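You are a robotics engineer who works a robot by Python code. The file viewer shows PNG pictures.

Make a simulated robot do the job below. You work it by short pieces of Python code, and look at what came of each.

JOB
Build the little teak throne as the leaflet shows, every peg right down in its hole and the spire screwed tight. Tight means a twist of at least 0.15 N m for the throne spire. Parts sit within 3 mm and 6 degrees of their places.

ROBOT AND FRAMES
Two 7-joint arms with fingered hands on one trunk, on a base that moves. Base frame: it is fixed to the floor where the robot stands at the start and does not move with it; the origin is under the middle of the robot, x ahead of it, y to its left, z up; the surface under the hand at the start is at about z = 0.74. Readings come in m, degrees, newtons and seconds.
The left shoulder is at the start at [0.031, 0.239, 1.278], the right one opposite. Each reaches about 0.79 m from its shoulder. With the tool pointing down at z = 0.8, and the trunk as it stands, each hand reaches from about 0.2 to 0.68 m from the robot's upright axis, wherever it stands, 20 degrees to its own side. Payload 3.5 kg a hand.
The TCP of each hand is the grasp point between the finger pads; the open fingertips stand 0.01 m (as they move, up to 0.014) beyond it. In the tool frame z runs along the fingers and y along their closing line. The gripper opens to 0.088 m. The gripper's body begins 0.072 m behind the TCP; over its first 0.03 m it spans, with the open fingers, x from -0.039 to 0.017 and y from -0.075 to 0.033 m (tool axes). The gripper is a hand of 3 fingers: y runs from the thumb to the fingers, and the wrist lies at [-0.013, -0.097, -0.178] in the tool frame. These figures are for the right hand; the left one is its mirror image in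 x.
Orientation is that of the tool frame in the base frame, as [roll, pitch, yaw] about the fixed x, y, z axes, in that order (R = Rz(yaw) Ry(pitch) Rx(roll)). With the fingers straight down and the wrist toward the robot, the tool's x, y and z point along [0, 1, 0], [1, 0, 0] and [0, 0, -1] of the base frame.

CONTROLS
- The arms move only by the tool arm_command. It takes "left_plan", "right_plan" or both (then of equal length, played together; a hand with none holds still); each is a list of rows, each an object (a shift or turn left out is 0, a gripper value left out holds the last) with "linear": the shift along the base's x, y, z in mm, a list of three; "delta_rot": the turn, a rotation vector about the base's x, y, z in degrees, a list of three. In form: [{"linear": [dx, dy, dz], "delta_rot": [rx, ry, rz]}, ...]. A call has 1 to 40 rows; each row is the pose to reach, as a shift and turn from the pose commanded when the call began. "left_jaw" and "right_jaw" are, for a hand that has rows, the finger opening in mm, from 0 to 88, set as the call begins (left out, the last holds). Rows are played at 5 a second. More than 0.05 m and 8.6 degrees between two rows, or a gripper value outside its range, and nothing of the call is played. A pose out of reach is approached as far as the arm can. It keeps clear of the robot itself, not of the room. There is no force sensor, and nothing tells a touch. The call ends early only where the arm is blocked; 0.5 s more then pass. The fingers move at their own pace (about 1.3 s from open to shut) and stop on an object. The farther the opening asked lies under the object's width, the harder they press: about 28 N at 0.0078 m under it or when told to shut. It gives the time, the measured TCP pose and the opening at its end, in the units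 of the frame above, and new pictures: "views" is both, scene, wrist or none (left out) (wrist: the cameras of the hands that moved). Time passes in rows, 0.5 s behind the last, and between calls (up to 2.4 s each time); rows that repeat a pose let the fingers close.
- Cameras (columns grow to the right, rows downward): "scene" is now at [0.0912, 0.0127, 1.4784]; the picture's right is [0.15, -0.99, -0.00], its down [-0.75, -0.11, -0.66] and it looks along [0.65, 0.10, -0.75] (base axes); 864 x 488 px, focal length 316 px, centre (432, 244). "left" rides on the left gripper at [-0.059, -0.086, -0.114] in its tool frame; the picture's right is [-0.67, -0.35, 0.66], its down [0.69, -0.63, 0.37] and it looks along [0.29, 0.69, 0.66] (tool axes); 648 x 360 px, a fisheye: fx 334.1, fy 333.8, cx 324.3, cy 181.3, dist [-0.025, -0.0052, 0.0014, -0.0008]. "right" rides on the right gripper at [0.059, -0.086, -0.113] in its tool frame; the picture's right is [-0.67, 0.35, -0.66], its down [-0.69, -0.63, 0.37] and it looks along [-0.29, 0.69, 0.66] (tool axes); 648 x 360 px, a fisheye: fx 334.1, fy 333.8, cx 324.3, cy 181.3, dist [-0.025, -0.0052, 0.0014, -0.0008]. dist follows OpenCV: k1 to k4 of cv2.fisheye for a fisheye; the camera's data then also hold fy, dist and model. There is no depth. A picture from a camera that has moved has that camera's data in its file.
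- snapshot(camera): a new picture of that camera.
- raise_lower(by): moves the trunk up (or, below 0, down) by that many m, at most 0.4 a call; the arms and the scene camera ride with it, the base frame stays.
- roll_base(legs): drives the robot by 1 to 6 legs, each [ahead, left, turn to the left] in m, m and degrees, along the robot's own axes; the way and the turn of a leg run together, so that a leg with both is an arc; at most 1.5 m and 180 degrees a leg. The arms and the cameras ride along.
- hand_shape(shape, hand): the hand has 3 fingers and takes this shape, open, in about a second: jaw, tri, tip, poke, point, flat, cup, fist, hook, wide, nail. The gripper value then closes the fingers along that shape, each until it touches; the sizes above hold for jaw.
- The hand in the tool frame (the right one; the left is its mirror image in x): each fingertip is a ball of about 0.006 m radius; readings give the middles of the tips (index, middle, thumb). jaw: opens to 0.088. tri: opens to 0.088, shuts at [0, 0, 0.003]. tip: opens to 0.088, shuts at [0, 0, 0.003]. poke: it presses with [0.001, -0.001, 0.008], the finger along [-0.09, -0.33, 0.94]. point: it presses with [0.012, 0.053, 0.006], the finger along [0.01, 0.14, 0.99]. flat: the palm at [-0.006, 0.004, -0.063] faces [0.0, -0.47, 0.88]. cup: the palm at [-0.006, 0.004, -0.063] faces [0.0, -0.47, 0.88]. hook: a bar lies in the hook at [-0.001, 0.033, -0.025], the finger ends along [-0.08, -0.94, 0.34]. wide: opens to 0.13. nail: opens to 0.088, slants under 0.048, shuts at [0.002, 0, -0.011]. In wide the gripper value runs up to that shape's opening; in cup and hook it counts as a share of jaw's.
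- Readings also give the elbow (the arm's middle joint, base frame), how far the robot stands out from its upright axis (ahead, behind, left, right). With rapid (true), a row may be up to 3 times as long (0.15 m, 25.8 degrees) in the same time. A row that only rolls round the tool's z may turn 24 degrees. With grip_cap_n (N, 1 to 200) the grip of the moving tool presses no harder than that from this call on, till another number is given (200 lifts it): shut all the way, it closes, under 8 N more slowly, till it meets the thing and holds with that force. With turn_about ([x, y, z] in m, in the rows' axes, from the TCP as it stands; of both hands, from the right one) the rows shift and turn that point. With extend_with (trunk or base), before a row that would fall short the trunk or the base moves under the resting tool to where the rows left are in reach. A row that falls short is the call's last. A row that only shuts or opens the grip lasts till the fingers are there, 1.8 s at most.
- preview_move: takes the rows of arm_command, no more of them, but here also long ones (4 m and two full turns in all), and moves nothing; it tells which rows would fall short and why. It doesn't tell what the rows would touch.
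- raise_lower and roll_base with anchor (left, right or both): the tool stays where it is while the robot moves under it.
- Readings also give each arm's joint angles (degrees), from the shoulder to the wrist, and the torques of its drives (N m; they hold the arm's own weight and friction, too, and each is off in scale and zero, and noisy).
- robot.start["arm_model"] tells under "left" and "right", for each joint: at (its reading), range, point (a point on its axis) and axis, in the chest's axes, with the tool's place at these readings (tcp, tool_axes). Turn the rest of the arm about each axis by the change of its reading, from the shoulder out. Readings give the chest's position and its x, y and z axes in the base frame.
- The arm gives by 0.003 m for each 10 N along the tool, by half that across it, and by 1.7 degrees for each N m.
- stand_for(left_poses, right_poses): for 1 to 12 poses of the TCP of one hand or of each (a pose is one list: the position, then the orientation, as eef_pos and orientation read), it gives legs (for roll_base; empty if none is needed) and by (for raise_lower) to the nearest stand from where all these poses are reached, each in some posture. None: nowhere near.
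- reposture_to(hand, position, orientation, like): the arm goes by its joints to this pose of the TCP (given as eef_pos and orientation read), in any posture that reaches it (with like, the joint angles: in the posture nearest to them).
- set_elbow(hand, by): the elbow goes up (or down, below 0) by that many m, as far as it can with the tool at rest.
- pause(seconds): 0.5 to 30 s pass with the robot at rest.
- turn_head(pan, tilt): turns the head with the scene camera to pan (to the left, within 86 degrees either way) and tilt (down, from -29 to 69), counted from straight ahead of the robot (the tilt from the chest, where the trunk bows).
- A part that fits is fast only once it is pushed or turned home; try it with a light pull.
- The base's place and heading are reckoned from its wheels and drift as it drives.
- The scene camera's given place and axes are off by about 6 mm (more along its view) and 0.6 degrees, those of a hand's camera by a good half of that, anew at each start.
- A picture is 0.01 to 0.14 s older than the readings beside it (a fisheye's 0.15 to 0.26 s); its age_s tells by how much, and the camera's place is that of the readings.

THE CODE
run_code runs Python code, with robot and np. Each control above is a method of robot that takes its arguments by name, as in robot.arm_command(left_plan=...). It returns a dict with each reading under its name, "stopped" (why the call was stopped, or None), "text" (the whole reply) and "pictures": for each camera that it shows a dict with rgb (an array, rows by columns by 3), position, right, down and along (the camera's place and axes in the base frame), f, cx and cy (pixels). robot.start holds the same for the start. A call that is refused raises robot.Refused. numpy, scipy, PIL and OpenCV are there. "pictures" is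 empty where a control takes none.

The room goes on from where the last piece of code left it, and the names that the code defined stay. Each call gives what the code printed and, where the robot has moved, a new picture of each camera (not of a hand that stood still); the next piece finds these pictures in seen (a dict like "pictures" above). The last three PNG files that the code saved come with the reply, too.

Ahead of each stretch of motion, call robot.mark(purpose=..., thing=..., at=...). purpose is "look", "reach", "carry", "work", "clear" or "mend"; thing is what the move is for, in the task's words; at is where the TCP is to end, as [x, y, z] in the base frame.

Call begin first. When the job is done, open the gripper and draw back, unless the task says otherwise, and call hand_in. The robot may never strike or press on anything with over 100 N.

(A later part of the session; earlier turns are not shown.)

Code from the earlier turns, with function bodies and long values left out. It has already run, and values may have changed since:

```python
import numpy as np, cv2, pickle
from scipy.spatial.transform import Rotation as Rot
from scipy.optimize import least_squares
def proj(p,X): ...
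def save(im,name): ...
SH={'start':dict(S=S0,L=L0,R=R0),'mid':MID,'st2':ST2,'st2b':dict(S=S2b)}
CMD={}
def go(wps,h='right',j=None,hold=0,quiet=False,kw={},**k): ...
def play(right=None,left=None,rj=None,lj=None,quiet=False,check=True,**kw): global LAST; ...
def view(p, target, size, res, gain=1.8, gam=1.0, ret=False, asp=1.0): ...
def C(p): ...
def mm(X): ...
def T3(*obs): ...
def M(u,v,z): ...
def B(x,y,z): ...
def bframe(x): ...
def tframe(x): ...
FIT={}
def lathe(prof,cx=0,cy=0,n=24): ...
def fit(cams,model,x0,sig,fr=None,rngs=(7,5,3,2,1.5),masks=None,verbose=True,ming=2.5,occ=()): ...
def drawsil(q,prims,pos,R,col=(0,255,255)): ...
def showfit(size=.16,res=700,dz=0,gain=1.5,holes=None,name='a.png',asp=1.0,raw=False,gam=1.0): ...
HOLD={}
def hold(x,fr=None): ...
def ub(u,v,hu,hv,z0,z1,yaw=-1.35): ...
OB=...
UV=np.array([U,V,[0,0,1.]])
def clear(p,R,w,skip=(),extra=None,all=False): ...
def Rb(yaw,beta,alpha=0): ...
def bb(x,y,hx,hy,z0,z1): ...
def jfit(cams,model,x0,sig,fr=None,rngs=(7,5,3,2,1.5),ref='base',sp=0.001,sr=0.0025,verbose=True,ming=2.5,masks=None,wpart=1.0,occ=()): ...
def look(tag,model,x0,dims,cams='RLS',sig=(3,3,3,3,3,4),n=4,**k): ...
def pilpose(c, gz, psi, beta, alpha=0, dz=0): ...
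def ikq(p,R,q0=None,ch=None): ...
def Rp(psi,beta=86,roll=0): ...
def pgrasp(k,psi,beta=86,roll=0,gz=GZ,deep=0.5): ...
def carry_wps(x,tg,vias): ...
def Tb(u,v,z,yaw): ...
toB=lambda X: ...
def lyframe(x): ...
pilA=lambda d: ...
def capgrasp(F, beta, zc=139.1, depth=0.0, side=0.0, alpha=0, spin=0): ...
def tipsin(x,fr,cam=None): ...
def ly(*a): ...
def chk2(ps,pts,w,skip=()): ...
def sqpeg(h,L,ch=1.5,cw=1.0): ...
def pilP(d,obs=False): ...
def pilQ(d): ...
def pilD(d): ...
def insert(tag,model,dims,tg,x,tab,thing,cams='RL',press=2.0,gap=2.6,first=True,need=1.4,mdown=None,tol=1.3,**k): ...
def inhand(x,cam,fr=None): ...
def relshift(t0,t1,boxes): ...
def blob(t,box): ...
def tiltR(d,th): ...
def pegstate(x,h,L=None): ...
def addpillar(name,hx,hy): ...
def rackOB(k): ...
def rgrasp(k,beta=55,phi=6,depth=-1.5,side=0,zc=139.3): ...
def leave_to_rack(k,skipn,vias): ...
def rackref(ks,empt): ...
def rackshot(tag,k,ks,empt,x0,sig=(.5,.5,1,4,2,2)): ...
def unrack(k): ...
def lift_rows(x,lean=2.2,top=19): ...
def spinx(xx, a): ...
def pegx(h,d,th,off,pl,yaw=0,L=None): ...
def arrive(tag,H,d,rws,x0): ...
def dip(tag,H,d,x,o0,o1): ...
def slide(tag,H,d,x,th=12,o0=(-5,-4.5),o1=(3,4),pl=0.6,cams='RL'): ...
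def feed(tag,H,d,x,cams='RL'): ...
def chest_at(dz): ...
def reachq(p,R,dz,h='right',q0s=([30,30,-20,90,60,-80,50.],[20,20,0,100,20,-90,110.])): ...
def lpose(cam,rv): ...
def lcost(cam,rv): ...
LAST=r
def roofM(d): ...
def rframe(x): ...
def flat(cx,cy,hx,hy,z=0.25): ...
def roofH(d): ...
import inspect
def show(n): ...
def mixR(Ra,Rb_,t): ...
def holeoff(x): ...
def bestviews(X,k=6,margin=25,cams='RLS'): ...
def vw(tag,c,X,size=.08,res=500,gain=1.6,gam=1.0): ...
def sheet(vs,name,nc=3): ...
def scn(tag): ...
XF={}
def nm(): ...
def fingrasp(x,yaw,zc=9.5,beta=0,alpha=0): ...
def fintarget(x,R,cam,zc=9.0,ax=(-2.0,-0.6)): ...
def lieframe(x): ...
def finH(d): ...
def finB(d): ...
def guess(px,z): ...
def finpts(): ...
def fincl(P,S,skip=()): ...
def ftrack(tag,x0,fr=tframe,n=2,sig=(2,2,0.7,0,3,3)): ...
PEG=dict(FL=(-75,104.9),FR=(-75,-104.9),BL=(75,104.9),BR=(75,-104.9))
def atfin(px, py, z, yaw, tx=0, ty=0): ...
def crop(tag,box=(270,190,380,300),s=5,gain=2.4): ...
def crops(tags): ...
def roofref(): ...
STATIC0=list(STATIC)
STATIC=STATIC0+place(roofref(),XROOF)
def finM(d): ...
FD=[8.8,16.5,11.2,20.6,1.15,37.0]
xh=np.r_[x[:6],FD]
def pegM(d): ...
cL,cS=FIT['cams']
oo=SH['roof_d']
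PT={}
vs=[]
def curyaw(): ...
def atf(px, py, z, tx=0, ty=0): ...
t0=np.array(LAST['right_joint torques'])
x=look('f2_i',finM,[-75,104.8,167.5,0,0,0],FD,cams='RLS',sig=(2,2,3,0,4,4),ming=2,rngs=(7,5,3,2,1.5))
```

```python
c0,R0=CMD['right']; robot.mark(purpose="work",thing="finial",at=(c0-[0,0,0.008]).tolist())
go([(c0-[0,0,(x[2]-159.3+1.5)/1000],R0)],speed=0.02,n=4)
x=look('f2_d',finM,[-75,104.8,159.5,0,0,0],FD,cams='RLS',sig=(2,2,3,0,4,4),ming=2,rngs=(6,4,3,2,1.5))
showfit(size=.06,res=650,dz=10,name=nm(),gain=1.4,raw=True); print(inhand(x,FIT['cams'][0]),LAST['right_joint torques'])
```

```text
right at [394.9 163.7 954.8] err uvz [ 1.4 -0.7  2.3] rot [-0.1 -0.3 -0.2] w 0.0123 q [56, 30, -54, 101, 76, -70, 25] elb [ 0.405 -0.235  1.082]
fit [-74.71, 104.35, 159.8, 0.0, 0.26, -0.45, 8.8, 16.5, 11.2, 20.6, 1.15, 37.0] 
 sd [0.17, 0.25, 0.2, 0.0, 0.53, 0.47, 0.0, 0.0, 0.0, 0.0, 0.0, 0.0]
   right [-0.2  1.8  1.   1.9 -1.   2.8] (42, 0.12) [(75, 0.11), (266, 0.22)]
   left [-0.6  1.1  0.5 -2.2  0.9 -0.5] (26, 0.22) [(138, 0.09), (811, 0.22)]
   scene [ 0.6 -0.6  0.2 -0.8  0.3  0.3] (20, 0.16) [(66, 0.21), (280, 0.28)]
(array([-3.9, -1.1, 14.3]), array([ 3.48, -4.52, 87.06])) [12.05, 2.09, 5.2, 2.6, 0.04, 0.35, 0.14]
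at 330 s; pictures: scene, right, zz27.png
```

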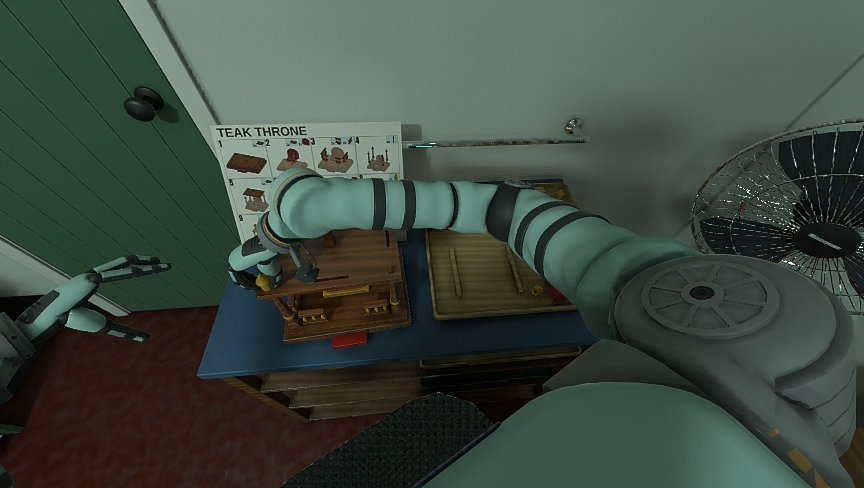

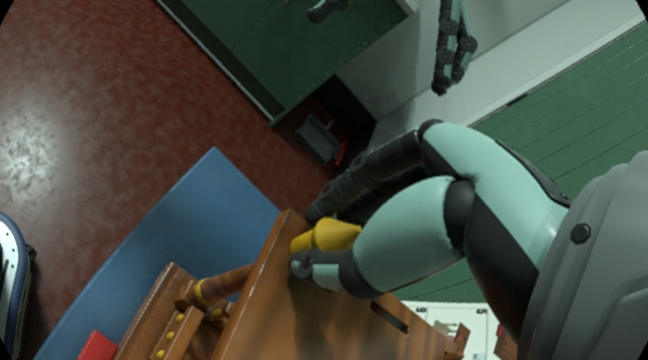

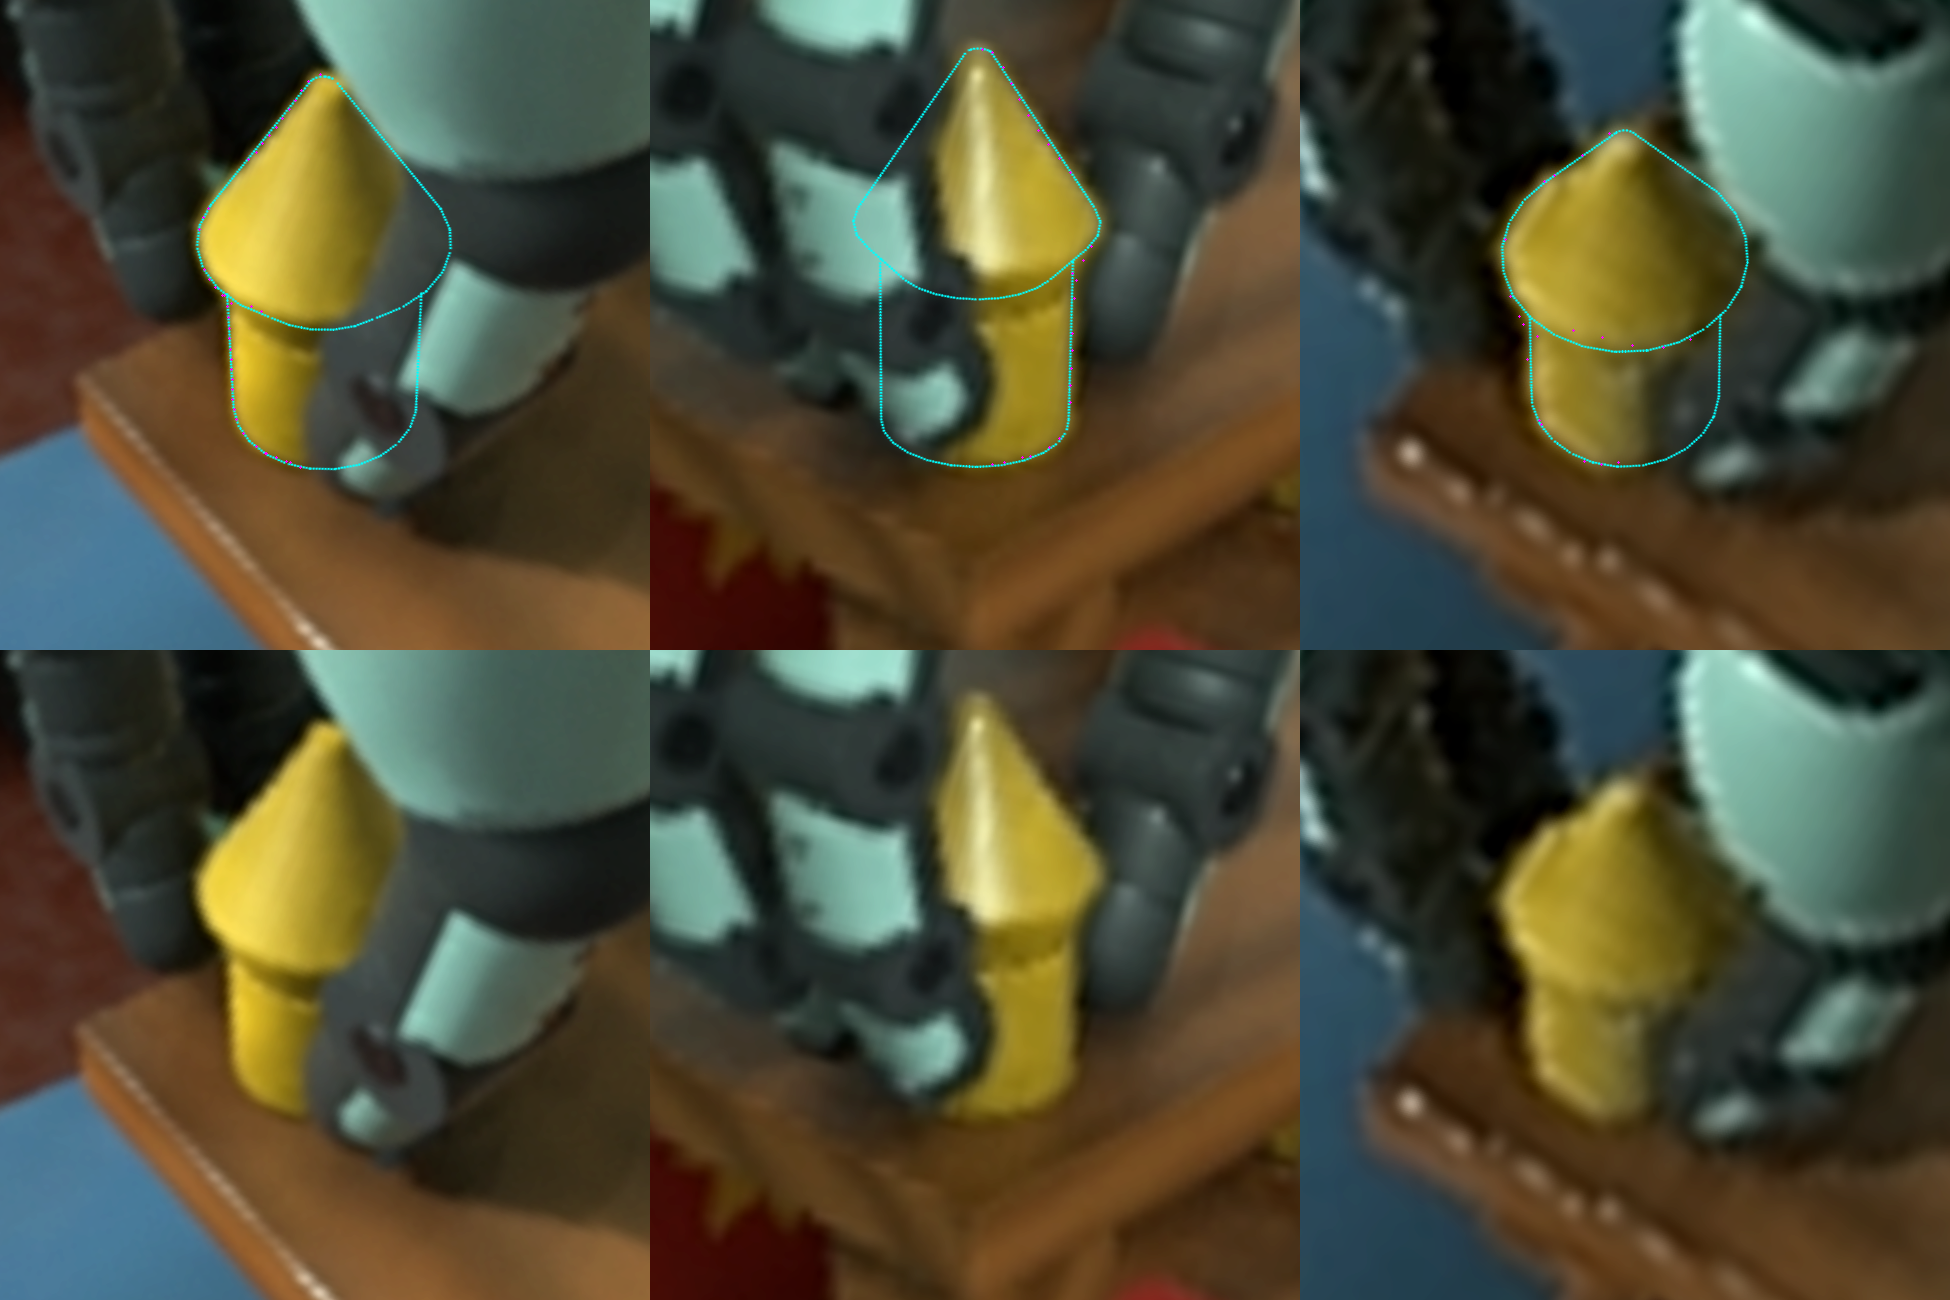

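```python
XP={'FL':x.copy()}
def refc(tag,c):
    jfit([C(SH[tag][c])],None,np.zeros(6),np.zeros(6),verbose=False,sp=0.0015,sr=0.003); return FIT['cams'][0]
STATICn=STATIC; STATIC=STATIC0
cS0=refc('r_up','S'); STATIC=STATICn
for tags in (['f1_pre'],['f1_g'],['f2_pre']):
    xx=fit([C(SH[t]['R']) for t in tags]+[cS0],finM,np.r_[409,-379,747,0,0,0,FD],[4,4,4,0,0,0]+[0]*6,fr=tframe,rngs=(7,5,3,2,1.5),ming=1.5)
    xx=fit([C(SH[t]['R']) for t in tags],finM,xx,[4,4,4,0,0,0]+[0]*6,fr=tframe,rngs=(3,2,1.5),ming=1.5)
xx=fit([C(SH[t]['R']) for t in ['f1_pre']]+[cS0],finM,np.r_[408,-328,747,0,0,0,FD],[4,4,4,0,0,0]+[0]*6,fr=tframe,rngs=(7,5,3,2,1.5),ming=1.5)
xx=fit([C(SH[t]['R']) for t in ['f1_pre']],finM,xx,[4,4,4,0,0,0]+[0]*6,fr=tframe,rngs=(3,2,1.5),ming=1.5)
print(OB['table'])
```

```text
fit [408.35, -378.34, 747.88, 0.0, 0.0, 0.0, 8.8, 16.5, 11.2, 20.6, 1.15, 37.0] 
 sd [0.41, 0.15, 0.76, 0.0, 0.0, 0.0, 0.0, 0.0, 0.0, 0.0, 0.0, 0.0] [(57, 0.14), (22, 0.31)]
fit [408.13, -378.42, 748.32, 0.0, 0.0, 0.0, 8.8, 16.5, 11.2, 20.6, 1.15, 37.0] 
 sd [0.54, 0.19, 1.0, 0.0, 0.0, 0.0, 0.0, 0.0, 0.0, 0.0, 0.0, 0.0] [(57, 0.13)]
fit [408.49, -379.06, 747.14, 0.0, 0.0, 0.0, 8.8, 16.5, 11.2, 20.6, 1.15, 37.0] 
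 sd [0.36, 0.13, 0.49, 0.0, 0.0, 0.0, 0.0, 0.0, 0.0, 0.0, 0.0, 0.0] [(76, 0.25), (22, 0.24)]
fit [408.08, -379.21, 747.72, 0.0, 0.0, 0.0, 8.8, 16.5, 11.2, 20.6, 1.15, 37.0] 
 sd [0.51, 0.19, 0.72, 0.0, 0.0, 0.0, 0.0, 0.0, 0.0, 0.0, 0.0, 0.0] [(76, 0.27)]
fit [408.24, -379.73, 744.95, 0.0, 0.0, 0.0, 8.8, 16.5, 11.2, 20.6, 1.15, 37.0] 
 sd [0.25, 0.38, 0.46, 0.0, 0.0, 0.0, 0.0, 0.0, 0.0, 0.0, 0.0, 0.0] [(69, 0.39), (22, 0.39)]
fit [406.28, -383.04, 748.75, 0.0, 0.0, 0.0, 8.8, 16.5, 11.2, 20.6, 1.15, 37.0] 
 sd [0.32, 0.47, 0.59, 0.0, 0.0, 0.0, 0.0, 0.0, 0.0, 0.0, 0.0, 0.0] [(66, 0.38)]
fit [407.1, -328.87, 746.88, 0.0, 0.0, 0.0, 8.8, 16.5, 11.2, 20.6, 1.15, 37.0] 
 sd [0.28, 0.23, 0.55, 0.0, 0.0, 0.0, 0.0, 0.0, 0.0, 0.0, 0.0, 0.0] [(79, 0.19), (20, 0.28)]
fit [407.03, -328.97, 747.12, 0.0, 0.0, 0.0, 8.8, 16.5, 11.2, 20.6, 1.15, 37.0] 
 sd [0.39, 0.32, 0.77, 0.0, 0.0, 0.0, 0.0, 0.0, 0.0, 0.0, 0.0, 0.0] [(80, 0.2)]
([580, -110, 720.0], [270, 480, 20.0], -1.35)
at 330 s; pictures: none, as the robot has not moved
```

```python
FLOOR=746.5
cSn=FIT_S=refc('f2_d','S')
ang=np.degrees(np.arctan2(FD[2]-FD[4],FD[5]-FD[3])); zb=FD[2]*np.cos(np.radians(ang))+FD[3]*np.sin(np.radians(ang)); print(ang,zb)
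def finA(d): return [(p[0],'a') for p in finM(d)]+[(lathe([(3.9,-0.25),(3.9,-0.23)],n=20),'k')]
g0=np.r_[426,-374,FLOOR+zb,-53,-ang,0,FD]
cams=[C(SH['f2_up2']['R']),cSn]
vs=[view(c,M(432,-385,760),.09,650,gain=2.2,ret=True) for c in cams]; raws=[v['rgb'].copy() for v in vs]
for v in vs: drawsil(v,finA(FD),*lieframe(g0))
sheet(vs+raws,nm(),2)
```

```text
31.500170359769324 20.313075098769268
at 330 s; pictures: zz28.png
```

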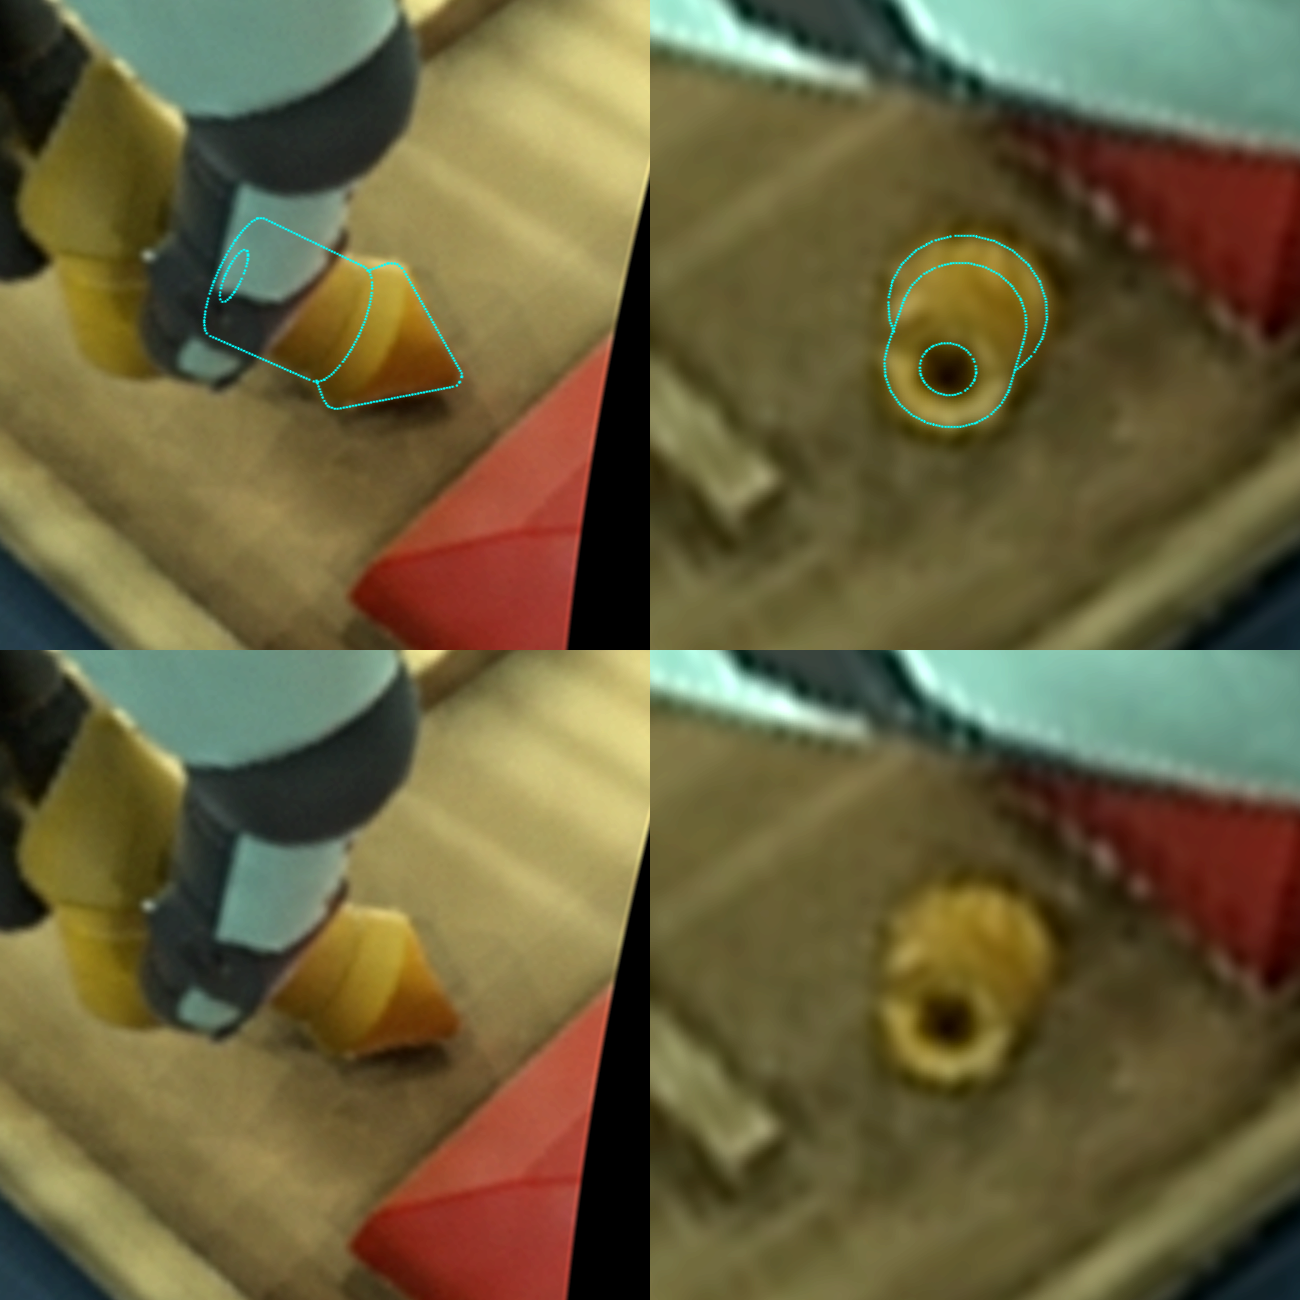

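```python
XL=fit(cams,finA,g0,[2,2,0.3,6,0.5,0]+[0]*6,fr=lieframe,rngs=(3,2,1.5),ming=1.5)
Dc=M(468,-490,765)
tags=[('r_up','S'),('start','S'),('mid','S'),('p1_pre','S'),('start','R'),('w3','R'),('low','S'),('w1','R')]
vs=[]
for t,c in tags:
    try: vs.append(vw(t,c,Dc,.24,500,gain=2.0))
    except Exception as e: print(t,c,e)
sheet(vs,nm(),4)
```

```text
fit [426.94, -373.43, 766.91, -55.8, -31.63, 0.0, 8.8, 16.5, 11.2, 20.6, 1.15, 37.0] 
 sd [0.3, 0.27, 0.28, 1.08, 0.47, 0.0, 0.0, 0.0, 0.0, 0.0, 0.0, 0.0] [(53, 0.39), (25, 0.35)]
at 330 s; pictures: zz29.png
```

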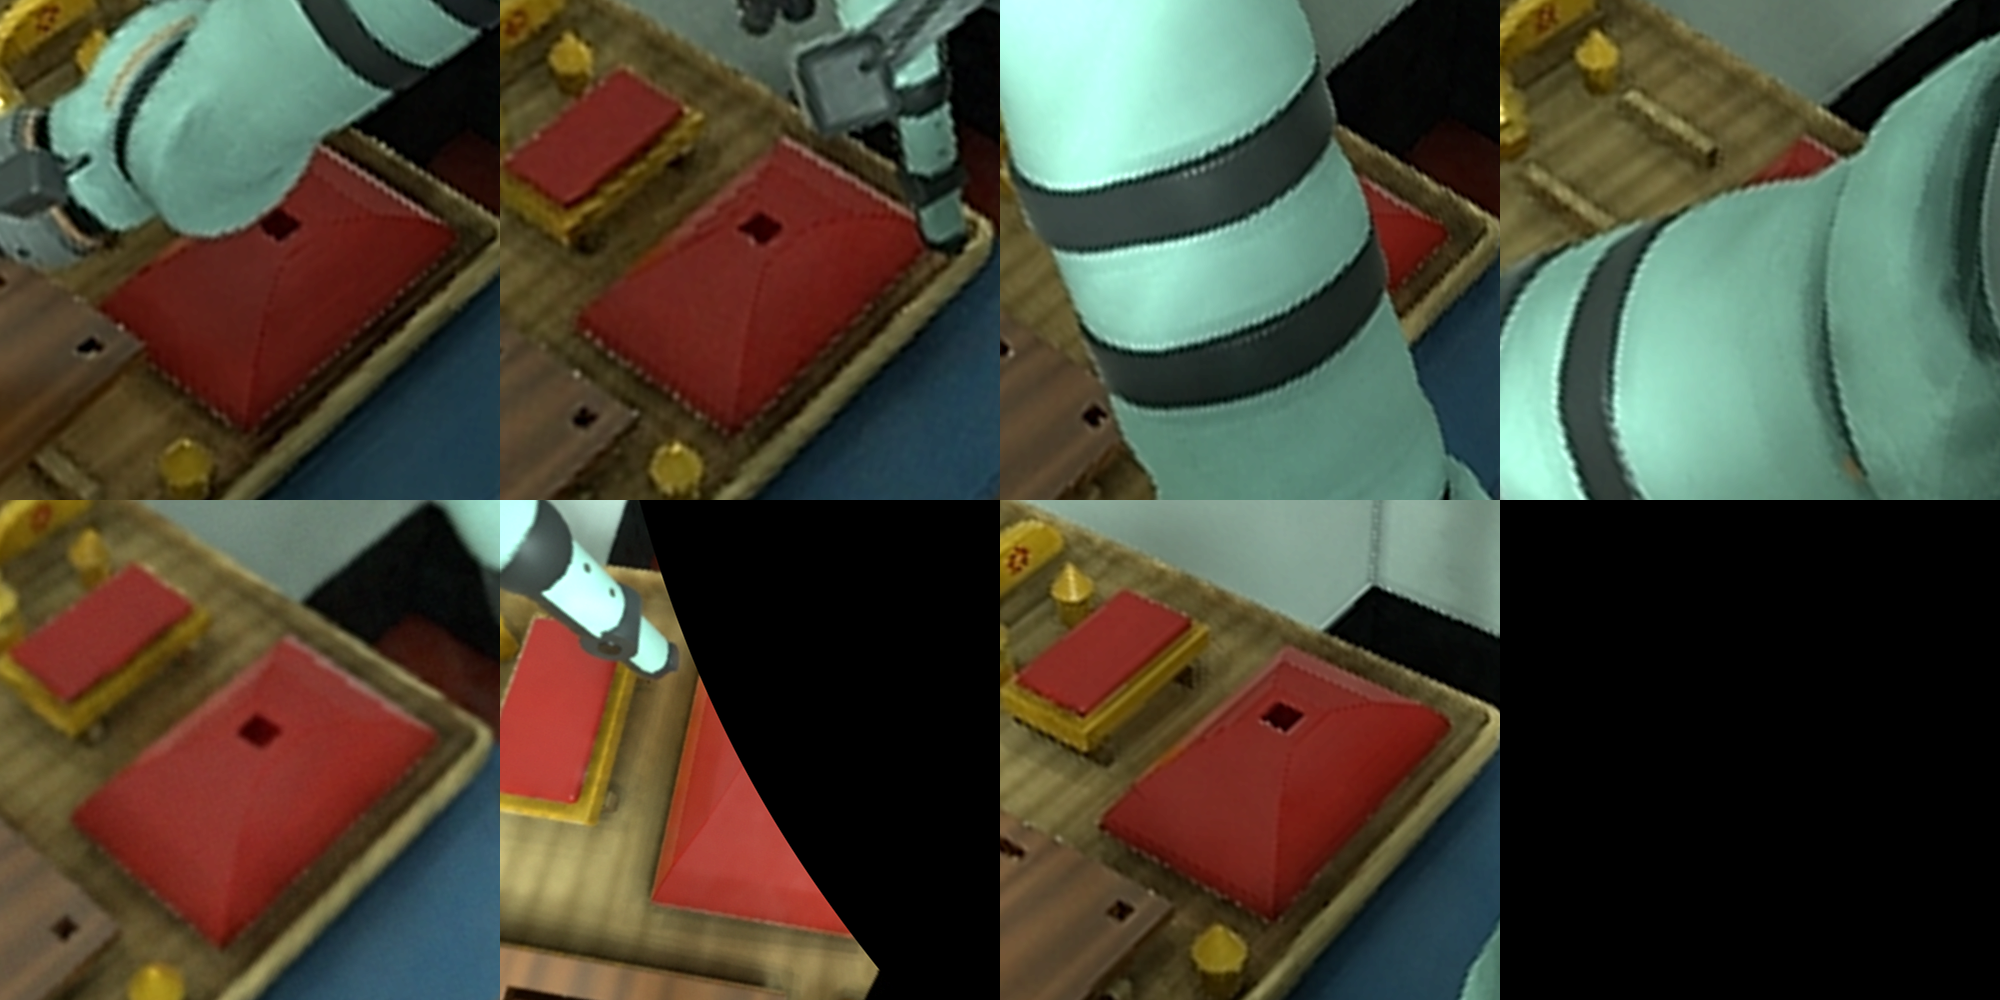

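```python
for t in ('low','low2','st2','start','back_pre','f2_up2','f2_g2','f2_pre','w3','seat_pre','seat_up'): print(t,list(SH[t].keys()),end='; ')
vs=[vw('low','S',Dc,.2,1000,gain=2.6),vw('back_pre','S',Dc,.2,1000,gain=2.6),vw('w3','R',M(500,-440,760),.12,1000,gain=1.5),vw('f2_up2','R',M(425,-420,755),.08,1000,gain=2.2)]
sheet(vs,nm(),2)
```

```text
low ['R', 'L', 'S']; low2 ['R', 'L', 'S']; st2 ['L', 'R', 'S']; start ['S', 'L', 'R']; back_pre ['R', 'L', 'S']; f2_up2 ['R']; f2_g2 ['R']; f2_pre ['R', 'S']; w3 ['R', 'L', 'S']; seat_pre ['R']; seat_up ['R', 'L'];
at 330 s; pictures: zz30.png
```

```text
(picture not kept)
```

```python
A_,B_,C_,D_=vs; k=2000/1932
def pxs(q,x,y): return np.array([(x*k)%1000,(y*k)%1000])
# (view, pixel, sx, sy, level): level -1 = bottom, 0 = skirt top, 1..3 hips, 'h' = hole corner
obsD=[(A_,(535,880),-1,1,-1),(A_,(540,853),-1,1,0),(A_,(948,420),-1,-1,0),(A_,(135,648),1,1,0),(A_,(135,667),1,1,-1),
      (A_,(885,380),-1,-1,1),(A_,(785,372),-1,-1,2),(A_,(668,395),-1,-1,3),(A_,(572,240),1,-1,1),(A_,(562,280),1,-1,2),(A_,(540,325),1,-1,3),(A_,(578,490),-1,1,3),
      (A_,(503,408),1,1,'h'),(A_,(550,368),1,-1,'h'),(A_,(612,400),-1,-1,'h'),(A_,(565,442),-1,1,'h'),
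      (B_,(1577,835),-1,1,-1),(B_,(1578,805),-1,1,0),(B_,(1125,658),1,1,0),(B_,(1125,682),1,1,-1),(B_,(1487,265),1,-1,1),
      (B_,(1476,392),1,1,'h'),(B_,(1505,352),1,-1,'h'),(B_,(1570,372),-1,-1,'h'),(B_,(1545,412),-1,1,'h'),
      (C_,(302,1520),1,1,0),(C_,(440,1508),1,1,1),(C_,(680,1520),1,1,2),
      (D_,(1253,1605),-1,1,-1),(D_,(1278,1548),-1,1,0),(D_,(1480,1460),-1,1,1)]
def dpt(y,sx,sy,l):
    u,v,z0,yaw,hx,hy,h0,f1,z1,f2,z2,f3,z3,hh=y
    if l=='h': P=[sx*hh,sy*hh,z3]
    else:
        f,z={-1:(1,0),0:(1,h0),1:(f1,z1),2:(f2,z2),3:(f3,z3)}[l]; P=[sx*hx*f,sy*hy*f,z]
    p,R=tframe([u,v,z0,yaw,0,0]); return p+R@np.array(P)/1000
def fD(y): return np.r_[np.concatenate([(proj(q,dpt(y,sx,sy,l)[None])[0]-pxs(q,*px))/q['f']*330 for q,px,sx,sy,l in obsD]),(y[2]-746.5)/1.5]
s=least_squares(fD,[455,-490,746.5,-1.4,50,75,6,.85,18,.6,28,.25,35,8],loss='soft_l1',f_scale=0.7); yD=s.x
print(yD.round(2)); print([(o[2:],r.round(1).tolist()) for o,r in zip(obsD,s.fun[:-1].reshape(-1,2)) if np.abs(r).max()>0.8])
```

```text
[ 4.5186e+02 -4.9254e+02  7.5266e+02 -1.7600e+00  4.8330e+01  7.7360e+01
  7.3800e+00  8.1000e-01  2.2030e+01  5.2000e-01  3.4070e+01  2.7000e-01
  4.0100e+01  7.6700e+00]
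[((-1, 1, 0), [-0.9, 0.4]), ((-1, -1, 0), [-0.1, -0.9]), ((-1, -1, 2), [-1.5, -0.3]), ((-1, -1, 3), [-0.1, -1.9]), ((1, -1, 3), [2.0, 0.1]), ((-1, 1, 3), [-2.5, -0.1]), ((1, 1, 0), [0.1, -2.0]), ((1, 1, 2), [-0.2, 0.9]), ((-1, 1, -1), [1.7, 0.2]), ((-1, 1, 0), [-3.1, 2.0])]
at 330 s; pictures: none, as the robot has not moved
```

```python
Xc=M(406,-414,752)
vs2=[vw('f2_pre','R',Xc,.07,650,gain=2.6,gam=.8),vw('f2_up2','R',Xc,.07,650,gain=2.6,gam=.8),view(cSn,Xc,.07,650,gain=2.8,ret=True),view(cS0,Xc,.07,650,gain=2.8,ret=True)]
sheet(vs2,nm(),2)
```

```text
at 330 s; pictures: zz31.png
```

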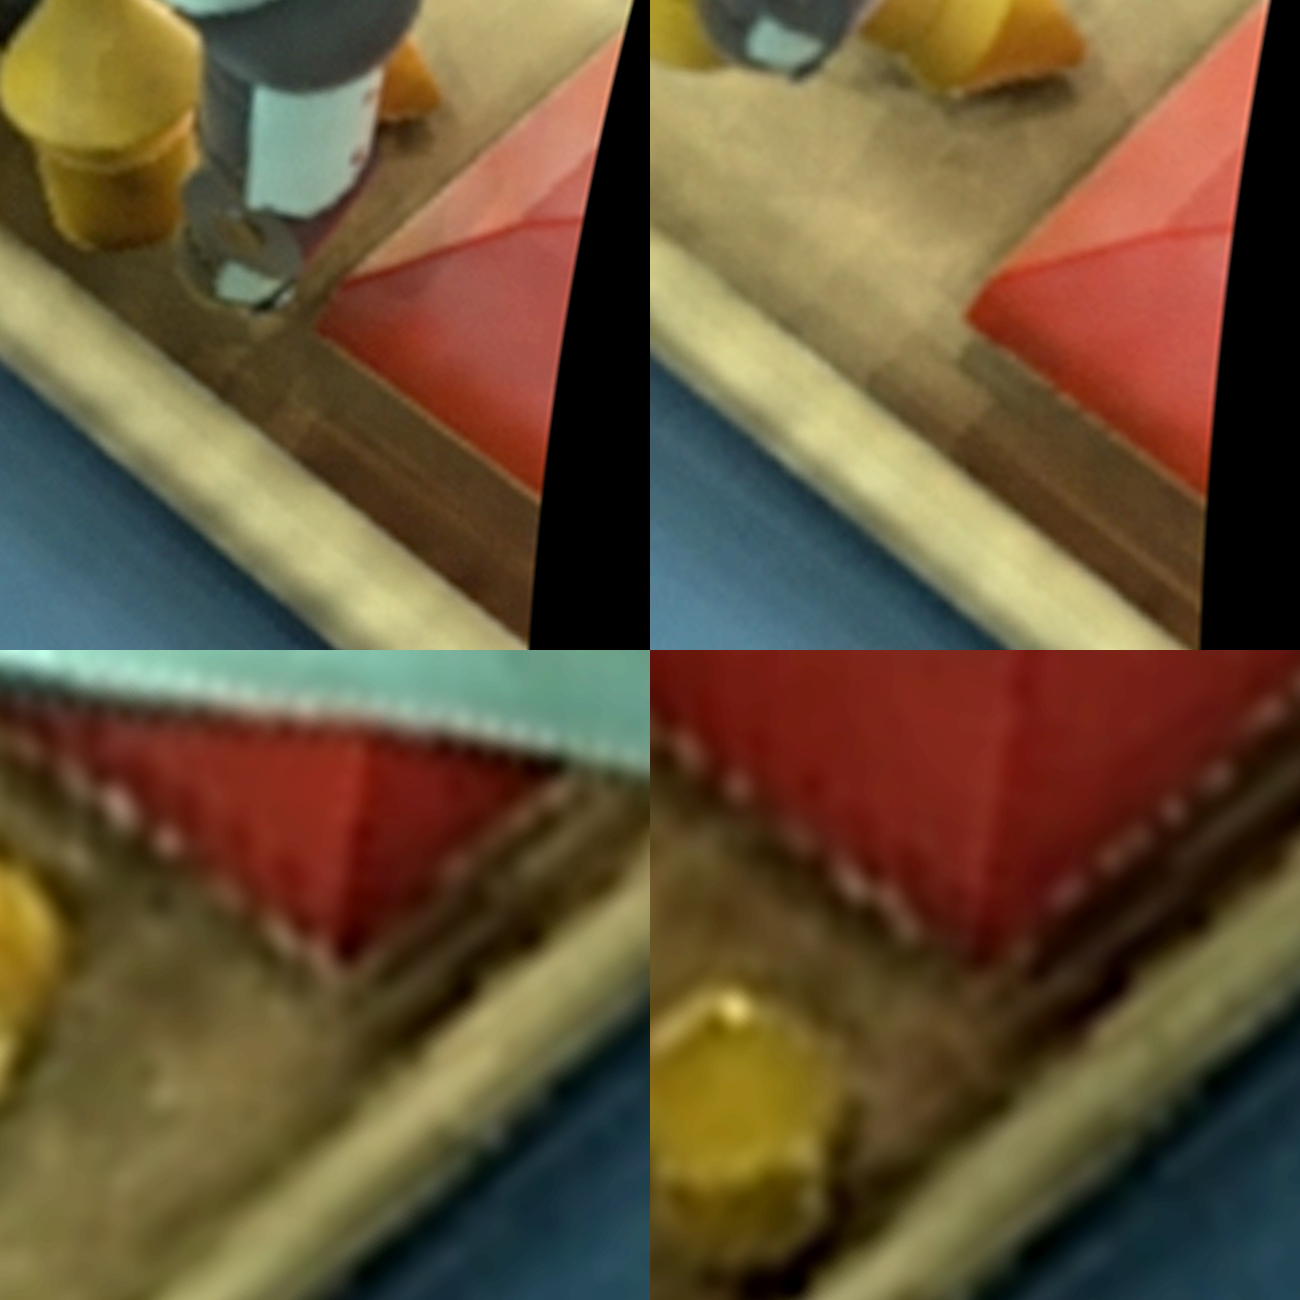

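```python
a,b,c_,d_=vs2
T3((a,(316,326)),(b,(965,318)),(c_,(345,972)),(d_,(988,975)))
T3((a,(316,326)),(b,(965,318)))
T3((b,(965,318)),(c_,(345,972)),(d_,(988,975)))
T3((a,(340,286)),(b,(993,278))); T3((a,(503,226)),(b,(1135,235)))
```

```text
[ 404.9 -413.7  753.3] [-0.1 -0.9  0.2  1.2 -0.6  0.1 -0.3  0. ]
[ 408.9 -410.2  745. ] [ 0. -0. -0.  0.]
[ 404.5 -413.8  755.2] [-0.1  0.2 -0.5 -0.3 -0.2 -0.4]
[ 413.1 -410.5  748.6] [ 0.4 -0.  -0.5  0.1]
[ 418.4 -425.9  766.9] [-1.5 -0.1  1.9  0.1]
at 330 s; pictures: none, as the robot has not moved
```

```python
print(mm(CMD['right'][0]),LAST['right_gripper_width'],LAST['time'])
DD=[48.3,77.4,7.4,.81,22,.52,34,.27,40,7.7]
XD=np.r_[452.3,-492,753.5,-1.6,0,0,DD]
def domeV(d):
    hx,hy,h0,f1,z1,f2,z2,f3,z3=d[:9]
    return np.array([[a*hx*f,b*hy*f,z] for f,z in((1,0),(1,h0),(f1,z1),(f2,z2),(f3,z3)) for a in(-1,1) for b in(-1,1)])/1000
def domeM(d): return [(domeV(d),'r'),(flat(0,0,d[9],d[9],d[8]+0.2),'k')]
from scipy.spatial import ConvexHull
DOME=dict(F=tframe(XD))
def domecl(P,S):
    p,R=DOME['F']; Q=(P@UV-p*1000)@R; E=ConvexHull(domeV(DD)*1000).equations
    return {'dome':((Q@E[:,:3].T+E[:,3]).max(1)-S[:,3]).min()}
OB.pop('dome',None); XF.pop(2,None)
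for k_ in (3,4): XF[k_]=np.r_[XF[k_][:2],FLOOR,0,0,0,FD]
OB['tray']=ub(598,-363,215,228,740,FLOOR); OB['rest1']=ub(520,-331,85,4,FLOOR,757)
OB['finFL']=bb(-75,104.9,10,10,158,195)
def finpts():
    a=np.linspace(0,2*np.pi,24,endpoint=False); pr=[(r,0) for r in(3,6,8.8)]+[(8.8,z) for z in(3,6,9,12,14,16.5)]+[(11.2-10.05*t,20.6+16.4*t) for t in np.linspace(0,1,7)]+[(10,18.7)]
    return np.concatenate([np.c_[r*np.cos(a),r*np.sin(a),np.full(24,z)] for r,z in pr])
FP=finpts()
def excl(P,S): return {**fincl(P,S),**domecl(P,S)}
def liegrasp(xl,beta,zc=8.5,alpha=0,flip=0):
    p,R=lieframe(xl); Rt=Rb(xl[3]+90+flip,beta,alpha); return p+R[:,2]*zc/1000-Rt@np.array([-2.0,-0.6,3.1])/1000,Rt
for beta in(-20,0,15,25,35,45,55):
    p,R=liegrasp(XL,beta); print(beta,mm(p),[(a,float(b)) for a,b in clear(p,R,30,extra=excl,all=True)],reachq(p,R,-0.05))
```

```text
[393.5 164.4 952.5] 0.0123 329.8
-20 [ 429.9 -376.6  764.7] [('lying', 6.1), ('tray', 7.2), ('table', 13.7), ('rimF', 14.9)]  31
0 [ 430.4 -377.4  765.6] [('lying', 5.8), ('tray', 9.6), ('table', 16.1), ('dome', 16.1)]  37
15 [ 430.9 -378.1  766. ] [('lying', 5.2), ('tray', 7.7), ('table', 14.2), ('dome', 14.7)]  43
25 [ 431.2 -378.7  766.1] [('lying', 5.0), ('tray', 6.5), ('table', 13.0), ('dome', 13.8)]  48
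35 [ 431.6 -379.2  766.1] [('lying', 5.0), ('tray', 5.4), ('table', 11.9), ('dome', 12.6)]  50
45 [ 431.9 -379.7  766.1] [('tray', 4.5), ('lying', 5.3), ('dome', 7.9), ('table', 11.0)]  41
55 [ 432.3 -380.2  765.9] [('dome', -8.3), ('tray', 3.7), ('lying', 5.7), ('table', 10.2)]  34
at 330 s; pictures: none, as the robot has not moved
```

```python
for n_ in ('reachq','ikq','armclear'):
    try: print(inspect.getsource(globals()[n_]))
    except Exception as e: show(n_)
print([(j['range']) for j in robot.start['arm_model']['right']['joints']] if 'joints' in robot.start['arm_model']['right'] else robot.start['arm_model']['right'])
q=view(cSn,M(560,-270,750),.42,900,gain=2.0,ret=True); q0=view(refc('f1_pre','S'),M(560,-270,750),.42,900,gain=2.0,ret=True)
for qq in (q0,):
    for u in range(400,661,50):
        for v in range(-400,-149,50):
            a=proj(qq,M(u,v,FLOOR)[None])[0]; cv2.circle(qq['rgb'],(int(a[0]),int(a[1])),2,(0,255,255),-1); cv2.putText(qq['rgb'],f'{u},{v}',(int(a[0])+3,int(a[1])),0,0.33,(255,255,255))
save(q0['rgb'],nm())
```

```text
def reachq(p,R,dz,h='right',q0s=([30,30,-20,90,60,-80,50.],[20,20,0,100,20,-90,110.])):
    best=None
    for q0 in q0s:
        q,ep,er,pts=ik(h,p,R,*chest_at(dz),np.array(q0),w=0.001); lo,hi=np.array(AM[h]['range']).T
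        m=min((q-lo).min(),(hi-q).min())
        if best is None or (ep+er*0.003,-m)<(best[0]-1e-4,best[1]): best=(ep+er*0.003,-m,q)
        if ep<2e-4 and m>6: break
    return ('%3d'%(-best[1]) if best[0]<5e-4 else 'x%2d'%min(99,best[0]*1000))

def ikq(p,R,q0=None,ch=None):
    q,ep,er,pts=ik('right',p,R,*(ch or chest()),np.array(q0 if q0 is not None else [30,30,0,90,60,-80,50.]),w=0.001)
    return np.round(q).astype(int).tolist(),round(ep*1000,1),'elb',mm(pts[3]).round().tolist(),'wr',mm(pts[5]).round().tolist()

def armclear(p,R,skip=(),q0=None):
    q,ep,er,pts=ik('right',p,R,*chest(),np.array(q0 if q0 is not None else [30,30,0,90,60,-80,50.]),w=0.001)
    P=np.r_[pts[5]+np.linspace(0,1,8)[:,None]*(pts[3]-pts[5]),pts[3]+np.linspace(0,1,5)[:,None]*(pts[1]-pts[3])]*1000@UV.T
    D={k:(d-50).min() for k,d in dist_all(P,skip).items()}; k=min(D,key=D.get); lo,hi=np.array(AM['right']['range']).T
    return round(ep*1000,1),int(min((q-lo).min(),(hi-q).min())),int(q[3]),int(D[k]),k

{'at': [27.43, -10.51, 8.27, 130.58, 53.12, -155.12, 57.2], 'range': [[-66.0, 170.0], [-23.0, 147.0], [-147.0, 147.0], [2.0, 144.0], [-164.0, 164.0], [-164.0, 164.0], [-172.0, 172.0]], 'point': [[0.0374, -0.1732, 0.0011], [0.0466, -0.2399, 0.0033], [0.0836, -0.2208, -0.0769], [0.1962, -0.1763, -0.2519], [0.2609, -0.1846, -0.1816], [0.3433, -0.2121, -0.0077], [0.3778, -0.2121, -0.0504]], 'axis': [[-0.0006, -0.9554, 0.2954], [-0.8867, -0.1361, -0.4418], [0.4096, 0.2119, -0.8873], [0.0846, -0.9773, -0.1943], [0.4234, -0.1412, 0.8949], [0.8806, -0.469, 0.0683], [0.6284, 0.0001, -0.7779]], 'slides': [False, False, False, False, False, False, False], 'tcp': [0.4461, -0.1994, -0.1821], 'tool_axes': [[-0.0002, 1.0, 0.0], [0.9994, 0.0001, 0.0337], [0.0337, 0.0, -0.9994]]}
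at 330 s; pictures: zz32.png
```

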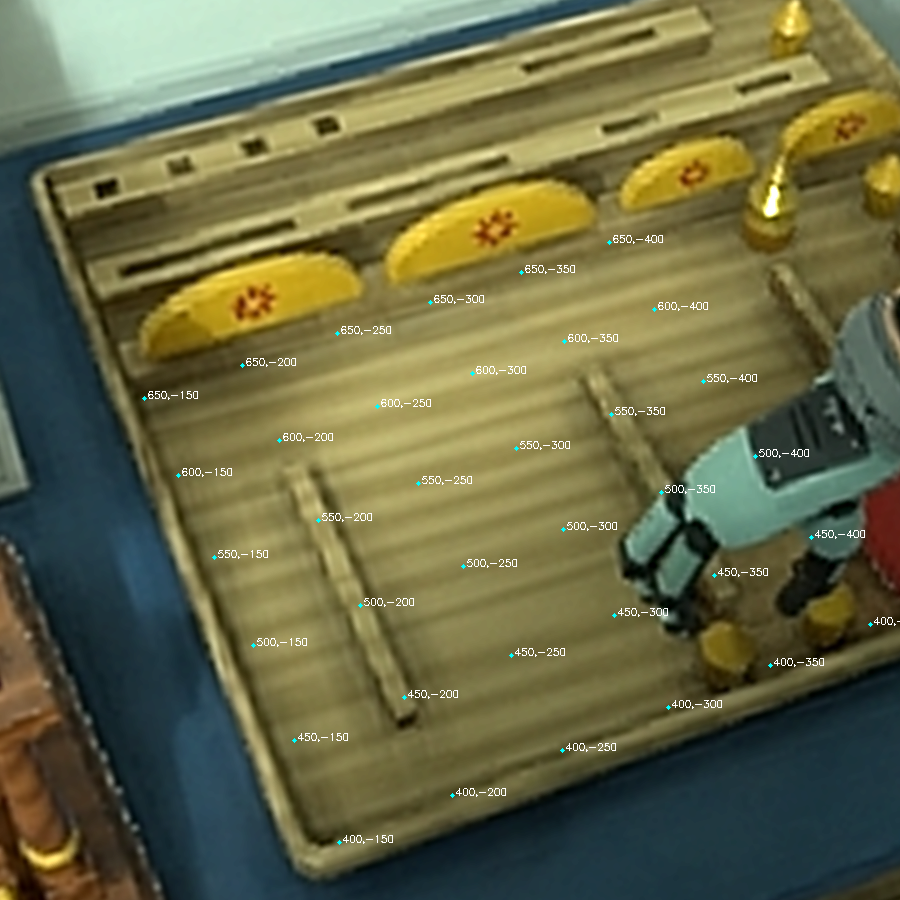

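```python
OB['rest1']=ub(504,-347,69,4.5,FLOOR,758); OB['rest2']=ub(506,-197,69,4.5,FLOOR,758)
OB['rimL']=ub(598,-140,215,5,740,768); OB['rimR']=ub(595,-590,215,5,740,768)
XLs=XL; XL=None
def standpose(u,v,yaw,beta,gam,zc=10.5):
    # hand pose when the finial (axis at gam from tool z) touches the floor with its rim
    R=Rb(yaw,beta); t=np.radians(gam+beta); dn=R@np.array([np.sin(np.radians(gam)),0,np.cos(np.radians(gam))])
    bot=M(u,v,FLOOR+8.8*np.sin(abs(t))+0.5); return bot-dn*zc/1000-R@np.array([-2.0,-0.6,3.1])/1000,R
for (u,v) in((600,-260),(570,-240),(540,-250)):
  for yaw in(70,90,110,125):
    p,R=standpose(u,v,yaw,-58,76.6); print(u,v,yaw,[(a,float(b)) for a,b in clear(p,R,30,extra=excl,all=True)[:3]],ikq(p,R,[0,70,-10,90,130,-60,-80])[:2],ikq(p,R,[0,70,-60,90,150,30,-80])[:2])
for k_ in('FR','BR','BL'):
  for yaw in(60,90,120,150):
    R=Rb(yaw,-76.6); p=B(*PEG[k_],175); print(k_,yaw,ikq(p,R,[0,70,-10,90,130,-60,-80])[:2],[(a,float(b)) for a,b in clear(p,R,30,all=True,skip=('G'+k_,))[:2]])
XL=XLs
```

```text
600 -260 70 [('tray', 1.1), ('table', 7.6), ('rest2', 9.6)] ([-3, 14, 13, 85, 53, -23, -99], np.float64(0.0)) ([19, 62, -63, 86, 117, 41, -129], np.float64(0.0))
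600 -260 90 [('rest1', -0.7), ('tray', 1.1), ('table', 7.6)] ([-2, 33, 0, 77, 108, -29, -137], np.float64(0.0)) ([26, 67, -75, 79, 76, 33, -86], np.float64(0.0))
600 -260 110 [('tray', 1.1), ('table', 7.6), ('dome', 12.0)] ([4, 36, 3, 63, 128, -59, -149], np.float64(0.0)) ([43, 65, -104, 64, 44, 55, -63], np.float64(0.0))
600 -260 125 [('tray', 1.1), ('table', 7.6), ('dome', 21.1)] ([14, 39, 0, 45, 138, -82, -154], np.float64(0.0)) ([49, 58, -120, 46, 30, 77, -60], np.float64(0.0))
570 -240 70 [('rest2', -3.7), ('tray', 1.1), ('table', 7.6)] ([-6, 7, 14, 91, 49, -26, -99], np.float64(0.0)) ([17, 62, -64, 92, 119, 47, -137], np.float64(0.0))
570 -240 90 [('rest2', -1.7), ('tray', 1.1), ('rest1', 4.2)] ([-7, 33, -4, 85, 101, -23, -132], np.float64(0.0)) ([18, 66, -67, 86, 84, 30, -99], np.float64(0.0))
570 -240 110 [('tray', 1.1), ('rest2', 5.0), ('rest1', 7.0)] ([-1, 35, 2, 73, 123, -54, -146], np.float64(0.0)) ([39, 68, -97, 74, 48, 48, -69], np.float64(0.0))
570 -240 125 [('tray', 1.1), ('table', 7.6), ('rest2', 11.3)] ([7, 38, 0, 60, 134, -75, -151], np.float64(0.0)) ([47, 63, -113, 60, 31, 66, -63], np.float64(0.0))
540 -250 70 [('rimF', -10.7), ('tray', 1.1), ('rest2', 1.8)] ([-12, 6, 14, 96, 51, -26, -102], np.float64(0.0)) ([12, 63, -62, 97, 116, 50, -138], np.float64(0.0))
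540 -250 90 [('tray', 1.1), ('rimF', 6.2), ('rest2', 6.4)] ([-12, 32, -2, 90, 101, -23, -133], np.float64(0.0)) ([13, 68, -64, 91, 84, 33, -104], np.float64(0.0))
540 -250 110 [('tray', 1.1), ('table', 7.6), ('rest1', 15.6)] ([-7, 34, 4, 78, 123, -54, -146], np.float64(0.0)) ([33, 71, -93, 80, 48, 47, -74], np.float64(0.0))
540 -250 125 [('tray', 1.1), ('dome', 4.0), ('table', 7.6)] ([0, 38, 2, 67, 134, -74, -150], np.float64(0.0)) ([43, 68, -109, 68, 30, 63, -66], np.float64(0.0))
FR 60 ([-35, -21, -27, 118, 52, 18, -170], np.float64(18.8)) [('roof', 3.7), ('PFR', 13.0)]
FR 90 ([-30, -14, -16, 135, 31, -37, -112], np.float64(0.0)) [('roof', 3.7), ('PFR', 14.6)]
FR 120 ([-16, 27, -12, 132, 71, -37, -111], np.float64(0.0)) [('roof', 3.7), ('PFR', 14.1)]
FR 150 ([-4, 38, -8, 117, 124, -65, -135], np.float64(0.0)) [('roof', 3.7), ('PFR', 13.0)]
BR 60 ([18, 20, -35, 109, -22, -80, 8], np.float64(0.0)) [('roof', -18.2), ('PFR', -17.9)]
BR 90 ([1, -1, -1, 115, 31, -42, -91], np.float64(0.0)) [('roof', 3.7), ('PBR', 14.7)]
BR 120 ([8, 37, -12, 106, 93, -34, -120], np.float64(0.0)) [('roof', 3.7), ('PBR', 14.1)]
BR 150 ([20, 37, -7, 83, 137, -80, -138], np.float64(0.0)) [('roof', 3.7), ('PBR', 13.1)]
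BL 60 ([75, -21, -101, 9, 162, 83, -170], np.float64(35.6)) [('finFL', -19.0), ('roof', -18.2)]
BL 90 ([74, 26, -95, 88, 141, 77, -170], np.float64(0.0)) [('roof', -18.2), ('PBL', 14.6)]
BL 120 ([28, 9, -21, 88, 55, -33, -101], np.float64(0.0)) [('stud', -21.0), ('roof', -18.2)]
BL 150 ([40, 17, -21, 68, 117, -62, -140], np.float64(0.0)) [('roof', -18.2), ('GBR', 4.7)]
at 330 s; pictures: none, as the robot has not moved
```

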